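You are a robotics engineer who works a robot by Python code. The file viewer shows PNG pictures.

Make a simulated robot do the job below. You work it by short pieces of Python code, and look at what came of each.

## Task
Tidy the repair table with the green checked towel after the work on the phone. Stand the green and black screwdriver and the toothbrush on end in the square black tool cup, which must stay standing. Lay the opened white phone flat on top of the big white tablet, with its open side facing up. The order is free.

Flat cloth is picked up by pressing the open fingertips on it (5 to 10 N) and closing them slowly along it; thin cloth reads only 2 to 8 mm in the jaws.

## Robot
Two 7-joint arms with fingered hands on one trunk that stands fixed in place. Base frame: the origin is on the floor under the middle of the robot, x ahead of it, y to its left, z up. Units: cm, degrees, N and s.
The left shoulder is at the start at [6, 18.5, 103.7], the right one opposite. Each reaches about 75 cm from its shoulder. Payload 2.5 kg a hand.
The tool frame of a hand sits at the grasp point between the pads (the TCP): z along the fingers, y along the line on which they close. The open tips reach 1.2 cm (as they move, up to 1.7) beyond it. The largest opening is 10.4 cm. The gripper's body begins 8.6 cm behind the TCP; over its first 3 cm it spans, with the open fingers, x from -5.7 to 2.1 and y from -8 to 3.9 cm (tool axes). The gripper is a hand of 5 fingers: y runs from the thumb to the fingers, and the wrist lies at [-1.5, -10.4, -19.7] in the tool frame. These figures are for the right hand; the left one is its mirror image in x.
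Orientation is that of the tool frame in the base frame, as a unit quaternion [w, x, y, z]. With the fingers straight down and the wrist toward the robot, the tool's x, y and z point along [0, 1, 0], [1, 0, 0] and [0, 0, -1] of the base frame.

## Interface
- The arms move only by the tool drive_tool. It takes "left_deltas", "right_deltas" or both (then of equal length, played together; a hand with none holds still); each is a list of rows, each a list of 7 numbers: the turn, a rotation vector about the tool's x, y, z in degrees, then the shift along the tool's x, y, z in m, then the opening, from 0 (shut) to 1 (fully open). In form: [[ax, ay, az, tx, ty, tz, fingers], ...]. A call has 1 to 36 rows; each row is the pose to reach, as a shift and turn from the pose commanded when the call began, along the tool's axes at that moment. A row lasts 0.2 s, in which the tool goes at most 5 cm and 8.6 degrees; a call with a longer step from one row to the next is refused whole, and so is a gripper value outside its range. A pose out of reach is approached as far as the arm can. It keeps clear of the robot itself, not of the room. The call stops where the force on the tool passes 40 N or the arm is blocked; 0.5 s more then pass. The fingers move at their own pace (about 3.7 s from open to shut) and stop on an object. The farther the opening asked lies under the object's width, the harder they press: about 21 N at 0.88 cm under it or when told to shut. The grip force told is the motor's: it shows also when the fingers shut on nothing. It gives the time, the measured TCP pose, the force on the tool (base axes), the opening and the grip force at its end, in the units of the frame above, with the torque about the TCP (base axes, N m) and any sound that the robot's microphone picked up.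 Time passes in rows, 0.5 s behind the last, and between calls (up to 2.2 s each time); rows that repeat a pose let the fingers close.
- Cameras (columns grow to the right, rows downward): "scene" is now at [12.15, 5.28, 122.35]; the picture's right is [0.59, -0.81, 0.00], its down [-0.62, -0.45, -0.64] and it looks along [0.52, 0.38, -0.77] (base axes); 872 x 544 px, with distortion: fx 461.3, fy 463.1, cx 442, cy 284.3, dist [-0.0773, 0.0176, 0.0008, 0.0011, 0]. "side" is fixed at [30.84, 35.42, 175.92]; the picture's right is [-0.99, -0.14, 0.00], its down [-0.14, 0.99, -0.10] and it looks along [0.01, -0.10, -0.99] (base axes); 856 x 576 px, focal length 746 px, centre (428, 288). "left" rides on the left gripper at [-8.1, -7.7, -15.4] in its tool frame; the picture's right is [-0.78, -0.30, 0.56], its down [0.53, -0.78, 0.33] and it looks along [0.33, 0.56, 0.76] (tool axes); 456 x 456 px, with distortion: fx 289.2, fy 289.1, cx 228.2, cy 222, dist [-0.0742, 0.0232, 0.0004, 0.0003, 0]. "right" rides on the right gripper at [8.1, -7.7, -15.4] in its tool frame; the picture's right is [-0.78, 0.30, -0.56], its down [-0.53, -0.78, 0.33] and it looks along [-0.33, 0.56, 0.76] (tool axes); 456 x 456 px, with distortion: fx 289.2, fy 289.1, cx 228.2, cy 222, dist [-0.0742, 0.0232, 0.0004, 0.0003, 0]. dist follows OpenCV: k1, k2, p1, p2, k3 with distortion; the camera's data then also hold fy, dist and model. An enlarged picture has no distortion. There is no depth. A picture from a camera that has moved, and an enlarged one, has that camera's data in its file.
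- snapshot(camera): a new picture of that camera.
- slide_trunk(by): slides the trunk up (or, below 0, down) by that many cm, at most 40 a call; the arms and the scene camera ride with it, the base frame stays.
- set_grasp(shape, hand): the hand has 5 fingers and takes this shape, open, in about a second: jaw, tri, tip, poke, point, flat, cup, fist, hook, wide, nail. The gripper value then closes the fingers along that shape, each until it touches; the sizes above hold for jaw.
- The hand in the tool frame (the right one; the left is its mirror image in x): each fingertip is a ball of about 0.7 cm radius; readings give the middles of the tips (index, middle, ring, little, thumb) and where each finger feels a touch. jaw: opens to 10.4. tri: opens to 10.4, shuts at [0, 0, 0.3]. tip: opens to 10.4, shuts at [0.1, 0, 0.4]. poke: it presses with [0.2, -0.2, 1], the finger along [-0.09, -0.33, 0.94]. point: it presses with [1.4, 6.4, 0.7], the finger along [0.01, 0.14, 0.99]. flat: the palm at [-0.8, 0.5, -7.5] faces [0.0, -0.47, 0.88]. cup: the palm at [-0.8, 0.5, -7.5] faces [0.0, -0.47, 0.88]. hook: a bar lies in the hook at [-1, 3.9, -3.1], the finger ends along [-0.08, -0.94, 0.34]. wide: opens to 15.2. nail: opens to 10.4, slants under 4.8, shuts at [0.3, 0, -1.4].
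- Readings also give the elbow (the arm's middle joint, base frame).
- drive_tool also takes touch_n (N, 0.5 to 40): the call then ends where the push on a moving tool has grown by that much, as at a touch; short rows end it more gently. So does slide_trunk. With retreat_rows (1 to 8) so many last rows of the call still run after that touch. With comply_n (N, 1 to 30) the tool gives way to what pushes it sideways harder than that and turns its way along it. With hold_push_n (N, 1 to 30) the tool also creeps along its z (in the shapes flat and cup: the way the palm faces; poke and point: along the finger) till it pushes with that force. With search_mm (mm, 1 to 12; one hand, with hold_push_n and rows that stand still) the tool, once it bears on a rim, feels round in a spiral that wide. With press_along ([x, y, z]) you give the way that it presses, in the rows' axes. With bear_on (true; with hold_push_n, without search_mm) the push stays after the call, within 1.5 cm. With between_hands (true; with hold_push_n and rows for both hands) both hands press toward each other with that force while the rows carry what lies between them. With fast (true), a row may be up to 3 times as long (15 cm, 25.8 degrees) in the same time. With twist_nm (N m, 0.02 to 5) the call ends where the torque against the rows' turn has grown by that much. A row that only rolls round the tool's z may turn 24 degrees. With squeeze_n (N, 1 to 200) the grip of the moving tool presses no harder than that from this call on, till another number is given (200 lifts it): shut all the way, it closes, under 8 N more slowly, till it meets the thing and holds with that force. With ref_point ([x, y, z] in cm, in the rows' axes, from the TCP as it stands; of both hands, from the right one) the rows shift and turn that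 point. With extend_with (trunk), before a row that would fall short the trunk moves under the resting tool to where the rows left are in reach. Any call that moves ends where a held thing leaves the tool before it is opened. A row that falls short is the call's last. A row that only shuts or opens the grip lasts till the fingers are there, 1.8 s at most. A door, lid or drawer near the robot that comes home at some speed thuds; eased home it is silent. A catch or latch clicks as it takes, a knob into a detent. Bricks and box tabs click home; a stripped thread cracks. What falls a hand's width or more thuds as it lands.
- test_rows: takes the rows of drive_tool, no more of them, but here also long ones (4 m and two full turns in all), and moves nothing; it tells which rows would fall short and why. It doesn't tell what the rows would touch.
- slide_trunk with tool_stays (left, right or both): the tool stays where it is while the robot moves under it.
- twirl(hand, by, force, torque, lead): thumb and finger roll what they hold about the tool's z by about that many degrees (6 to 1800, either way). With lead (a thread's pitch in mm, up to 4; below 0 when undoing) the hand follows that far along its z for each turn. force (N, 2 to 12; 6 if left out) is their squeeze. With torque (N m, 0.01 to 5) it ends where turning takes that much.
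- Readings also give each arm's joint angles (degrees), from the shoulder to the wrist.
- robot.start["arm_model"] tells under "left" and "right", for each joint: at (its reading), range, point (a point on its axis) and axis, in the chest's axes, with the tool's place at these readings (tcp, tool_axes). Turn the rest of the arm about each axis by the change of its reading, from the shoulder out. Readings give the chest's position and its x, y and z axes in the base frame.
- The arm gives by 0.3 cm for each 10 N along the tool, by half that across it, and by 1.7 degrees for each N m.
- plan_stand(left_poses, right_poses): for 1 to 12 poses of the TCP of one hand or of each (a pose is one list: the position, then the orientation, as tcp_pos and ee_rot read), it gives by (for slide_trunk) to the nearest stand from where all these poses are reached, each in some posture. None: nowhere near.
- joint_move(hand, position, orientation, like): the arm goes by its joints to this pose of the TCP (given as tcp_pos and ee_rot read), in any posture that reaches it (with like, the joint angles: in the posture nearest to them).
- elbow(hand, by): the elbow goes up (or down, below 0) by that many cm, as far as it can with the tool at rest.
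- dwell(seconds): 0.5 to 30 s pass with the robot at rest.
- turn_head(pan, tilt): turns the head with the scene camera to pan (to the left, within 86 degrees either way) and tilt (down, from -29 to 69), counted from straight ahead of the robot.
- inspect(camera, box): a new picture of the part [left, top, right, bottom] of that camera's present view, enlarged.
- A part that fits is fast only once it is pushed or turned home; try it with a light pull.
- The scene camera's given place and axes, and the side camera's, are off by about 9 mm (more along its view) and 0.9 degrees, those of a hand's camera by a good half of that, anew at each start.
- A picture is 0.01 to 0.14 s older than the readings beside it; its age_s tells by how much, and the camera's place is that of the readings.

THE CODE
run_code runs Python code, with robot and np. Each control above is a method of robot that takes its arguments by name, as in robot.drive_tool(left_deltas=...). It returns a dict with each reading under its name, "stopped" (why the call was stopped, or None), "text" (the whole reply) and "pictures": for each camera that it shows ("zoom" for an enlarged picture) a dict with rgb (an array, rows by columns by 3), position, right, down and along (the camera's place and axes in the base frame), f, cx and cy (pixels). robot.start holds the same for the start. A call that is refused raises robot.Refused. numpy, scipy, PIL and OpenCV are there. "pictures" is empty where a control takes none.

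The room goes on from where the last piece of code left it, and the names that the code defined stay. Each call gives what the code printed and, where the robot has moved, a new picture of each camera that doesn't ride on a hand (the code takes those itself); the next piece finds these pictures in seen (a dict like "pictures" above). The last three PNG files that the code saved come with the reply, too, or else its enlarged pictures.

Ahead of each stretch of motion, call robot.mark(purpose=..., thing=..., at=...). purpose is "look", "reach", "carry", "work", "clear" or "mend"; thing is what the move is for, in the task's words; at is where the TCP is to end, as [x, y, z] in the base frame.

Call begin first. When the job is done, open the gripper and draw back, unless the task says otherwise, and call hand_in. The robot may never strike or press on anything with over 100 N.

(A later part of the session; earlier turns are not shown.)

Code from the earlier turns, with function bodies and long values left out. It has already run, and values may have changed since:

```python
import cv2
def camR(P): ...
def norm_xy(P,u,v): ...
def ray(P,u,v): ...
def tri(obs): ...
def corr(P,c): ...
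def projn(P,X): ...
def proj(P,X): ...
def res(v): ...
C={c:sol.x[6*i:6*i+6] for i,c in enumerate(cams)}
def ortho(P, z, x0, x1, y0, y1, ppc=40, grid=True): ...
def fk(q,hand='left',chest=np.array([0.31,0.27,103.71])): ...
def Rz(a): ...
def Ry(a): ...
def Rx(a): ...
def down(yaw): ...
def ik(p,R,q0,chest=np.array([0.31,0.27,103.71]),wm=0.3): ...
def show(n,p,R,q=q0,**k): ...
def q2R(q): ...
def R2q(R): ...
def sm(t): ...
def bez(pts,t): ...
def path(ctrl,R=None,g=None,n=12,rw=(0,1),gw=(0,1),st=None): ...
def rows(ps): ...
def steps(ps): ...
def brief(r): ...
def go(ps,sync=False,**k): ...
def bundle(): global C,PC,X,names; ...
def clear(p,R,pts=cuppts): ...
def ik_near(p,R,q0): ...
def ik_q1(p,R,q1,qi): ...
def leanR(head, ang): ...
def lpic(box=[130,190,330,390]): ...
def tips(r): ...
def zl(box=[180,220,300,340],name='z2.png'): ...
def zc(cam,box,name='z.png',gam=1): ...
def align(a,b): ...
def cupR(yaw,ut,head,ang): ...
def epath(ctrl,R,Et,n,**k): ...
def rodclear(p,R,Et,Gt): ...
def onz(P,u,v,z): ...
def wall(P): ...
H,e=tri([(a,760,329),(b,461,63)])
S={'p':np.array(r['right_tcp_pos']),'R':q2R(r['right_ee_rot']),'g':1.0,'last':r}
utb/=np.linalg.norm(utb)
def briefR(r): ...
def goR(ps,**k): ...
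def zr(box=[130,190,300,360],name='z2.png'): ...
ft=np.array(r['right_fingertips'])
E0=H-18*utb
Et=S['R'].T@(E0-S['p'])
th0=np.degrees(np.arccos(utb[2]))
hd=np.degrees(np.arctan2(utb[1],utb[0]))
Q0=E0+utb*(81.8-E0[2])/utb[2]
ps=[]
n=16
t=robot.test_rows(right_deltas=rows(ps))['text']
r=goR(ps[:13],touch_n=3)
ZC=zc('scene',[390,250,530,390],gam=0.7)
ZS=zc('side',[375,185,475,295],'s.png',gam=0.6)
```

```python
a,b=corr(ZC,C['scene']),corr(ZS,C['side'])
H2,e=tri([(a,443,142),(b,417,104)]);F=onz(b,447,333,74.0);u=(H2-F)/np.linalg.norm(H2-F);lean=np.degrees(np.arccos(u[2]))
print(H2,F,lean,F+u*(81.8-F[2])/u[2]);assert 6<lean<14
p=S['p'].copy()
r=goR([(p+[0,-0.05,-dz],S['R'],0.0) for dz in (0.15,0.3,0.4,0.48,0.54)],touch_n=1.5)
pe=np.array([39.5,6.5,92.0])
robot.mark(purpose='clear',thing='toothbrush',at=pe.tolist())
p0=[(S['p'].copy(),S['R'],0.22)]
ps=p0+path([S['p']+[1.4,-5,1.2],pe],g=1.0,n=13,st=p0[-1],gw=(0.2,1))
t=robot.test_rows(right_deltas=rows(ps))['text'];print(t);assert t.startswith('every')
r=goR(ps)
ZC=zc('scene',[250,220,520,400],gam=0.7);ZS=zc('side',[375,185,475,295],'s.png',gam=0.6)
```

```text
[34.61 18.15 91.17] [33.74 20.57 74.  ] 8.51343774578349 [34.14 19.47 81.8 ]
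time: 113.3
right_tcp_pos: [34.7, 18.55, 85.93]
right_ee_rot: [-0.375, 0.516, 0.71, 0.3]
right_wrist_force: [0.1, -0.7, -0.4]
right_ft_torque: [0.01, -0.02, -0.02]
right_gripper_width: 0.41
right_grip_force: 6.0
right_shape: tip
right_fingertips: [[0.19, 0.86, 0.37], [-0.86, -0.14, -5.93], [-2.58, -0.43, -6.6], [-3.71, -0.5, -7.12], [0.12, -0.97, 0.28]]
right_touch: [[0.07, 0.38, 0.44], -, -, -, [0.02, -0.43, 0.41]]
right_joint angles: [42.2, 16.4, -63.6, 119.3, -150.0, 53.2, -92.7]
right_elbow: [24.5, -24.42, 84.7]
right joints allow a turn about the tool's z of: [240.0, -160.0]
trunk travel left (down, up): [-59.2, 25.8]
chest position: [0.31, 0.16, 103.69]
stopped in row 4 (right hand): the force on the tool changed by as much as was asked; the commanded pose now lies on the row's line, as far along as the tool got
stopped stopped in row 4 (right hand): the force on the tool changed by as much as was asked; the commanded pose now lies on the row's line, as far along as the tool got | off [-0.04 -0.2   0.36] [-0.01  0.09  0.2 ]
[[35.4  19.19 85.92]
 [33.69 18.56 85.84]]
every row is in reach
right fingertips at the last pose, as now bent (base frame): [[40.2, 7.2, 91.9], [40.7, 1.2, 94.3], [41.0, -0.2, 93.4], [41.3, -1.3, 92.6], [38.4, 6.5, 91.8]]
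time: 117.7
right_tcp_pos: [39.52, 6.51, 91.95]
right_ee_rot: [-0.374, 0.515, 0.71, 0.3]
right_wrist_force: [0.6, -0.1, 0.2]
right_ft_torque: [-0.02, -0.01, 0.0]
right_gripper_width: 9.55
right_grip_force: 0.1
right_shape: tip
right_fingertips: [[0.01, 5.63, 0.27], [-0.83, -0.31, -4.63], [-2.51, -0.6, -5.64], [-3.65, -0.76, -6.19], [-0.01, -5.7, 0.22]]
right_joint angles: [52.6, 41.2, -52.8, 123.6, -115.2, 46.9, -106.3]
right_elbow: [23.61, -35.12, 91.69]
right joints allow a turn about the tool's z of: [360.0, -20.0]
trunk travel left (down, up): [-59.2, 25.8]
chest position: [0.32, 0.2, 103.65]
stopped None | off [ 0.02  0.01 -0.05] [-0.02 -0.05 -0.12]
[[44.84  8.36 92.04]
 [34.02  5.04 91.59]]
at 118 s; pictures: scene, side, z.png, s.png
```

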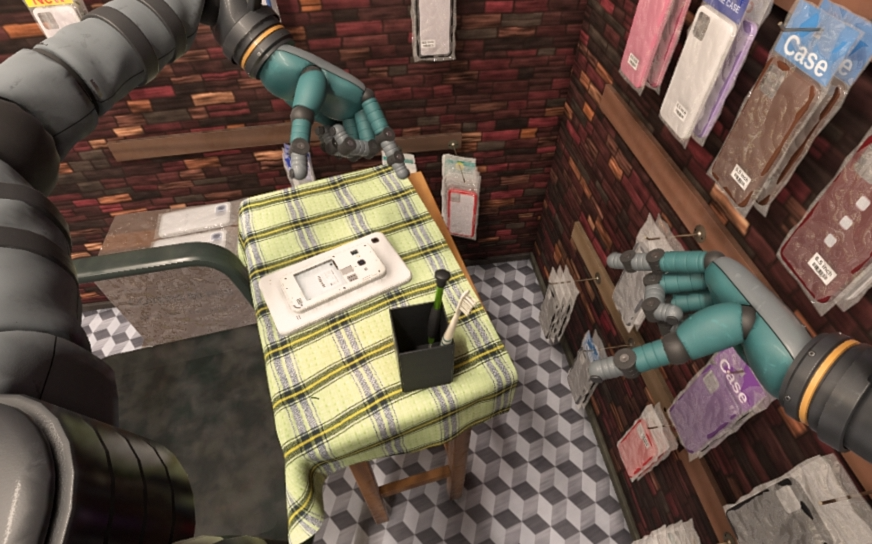

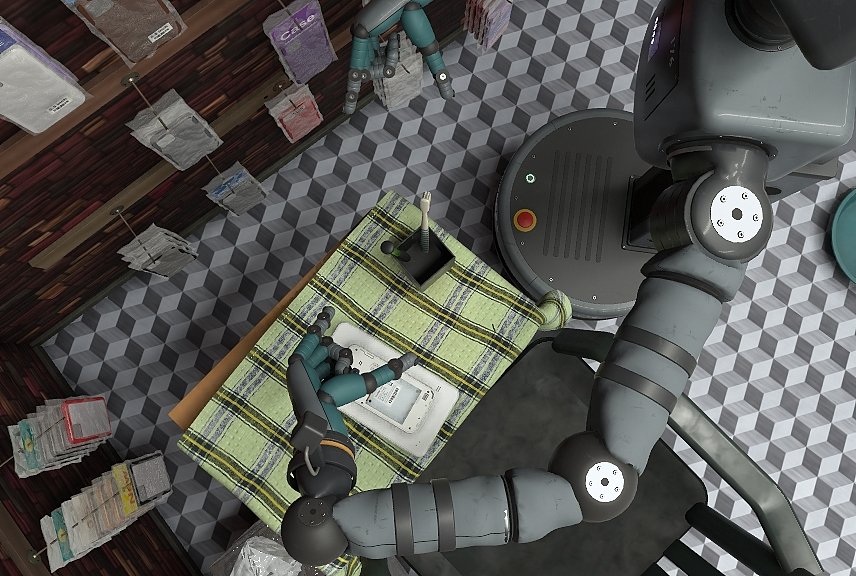

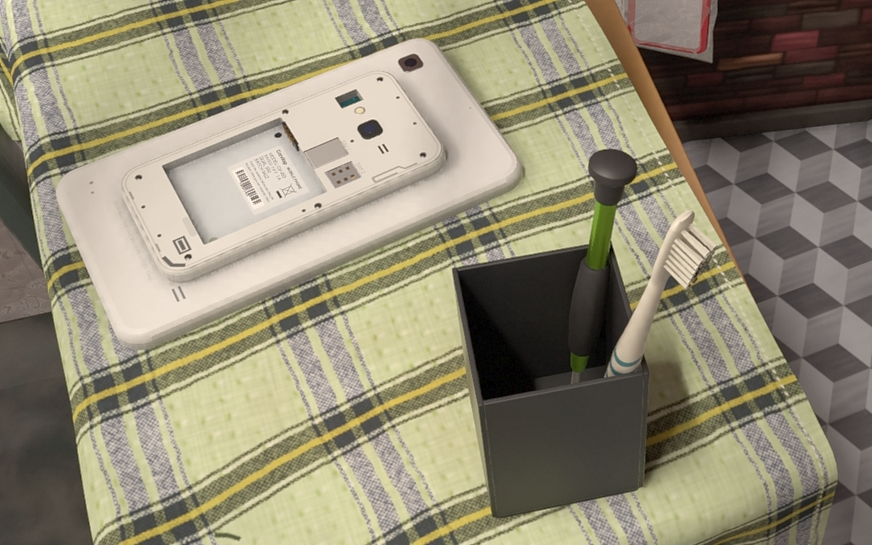

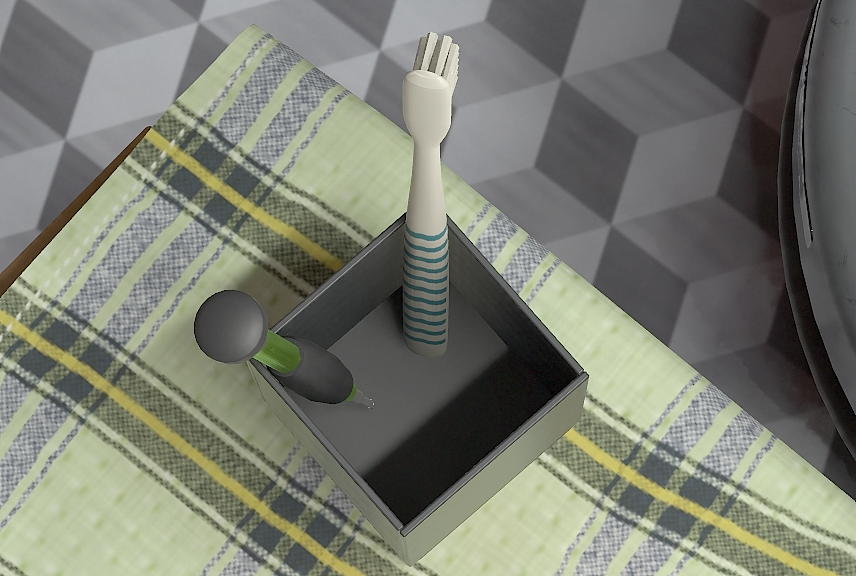

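```python
a,b=corr(ZC,C['scene']),corr(ZS,C['side'])
for n,ua,ub,uf in (('toothbrush',(683,219),(426,79),(426,340)),('screwdriver',(612,167),(231,326),(370,405))):
    T,e=tri([(a,*ua),(b,*ub)]);F=onz(b,*uf,73.5);print(n,T,F,np.degrees(np.arccos((T-F)[2]/np.linalg.norm(T-F))))
ZSn=zc('side',[375,185,475,295],'s.png',gam=0.6)
d=np.abs(cv2.GaussianBlur(ZSn['rgb'],(7,7),0).astype(int)-cv2.GaussianBlur(ZS['rgb'],(7,7),0));print(d.max(),d.mean())
```

```text
toothbrush [34.49 17.52 90.91] [34.28 20.75 73.5 ] 10.529311745184044
screwdriver [38.38 22.84 85.92] [35.5  22.66 73.5 ] 13.079850146320762
7 0.2782726505711319
at 120 s; pictures: s.png
```

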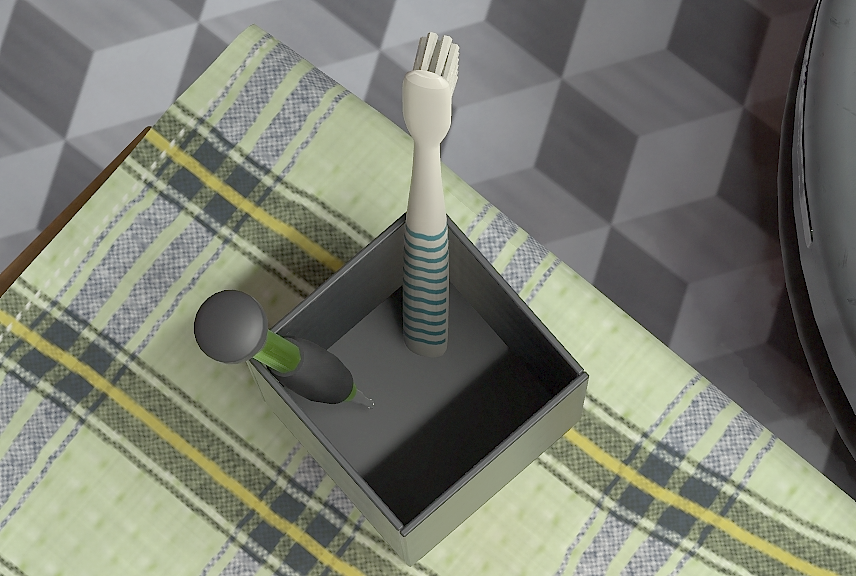

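Request:
hand_in()

```text
Handed in.
```

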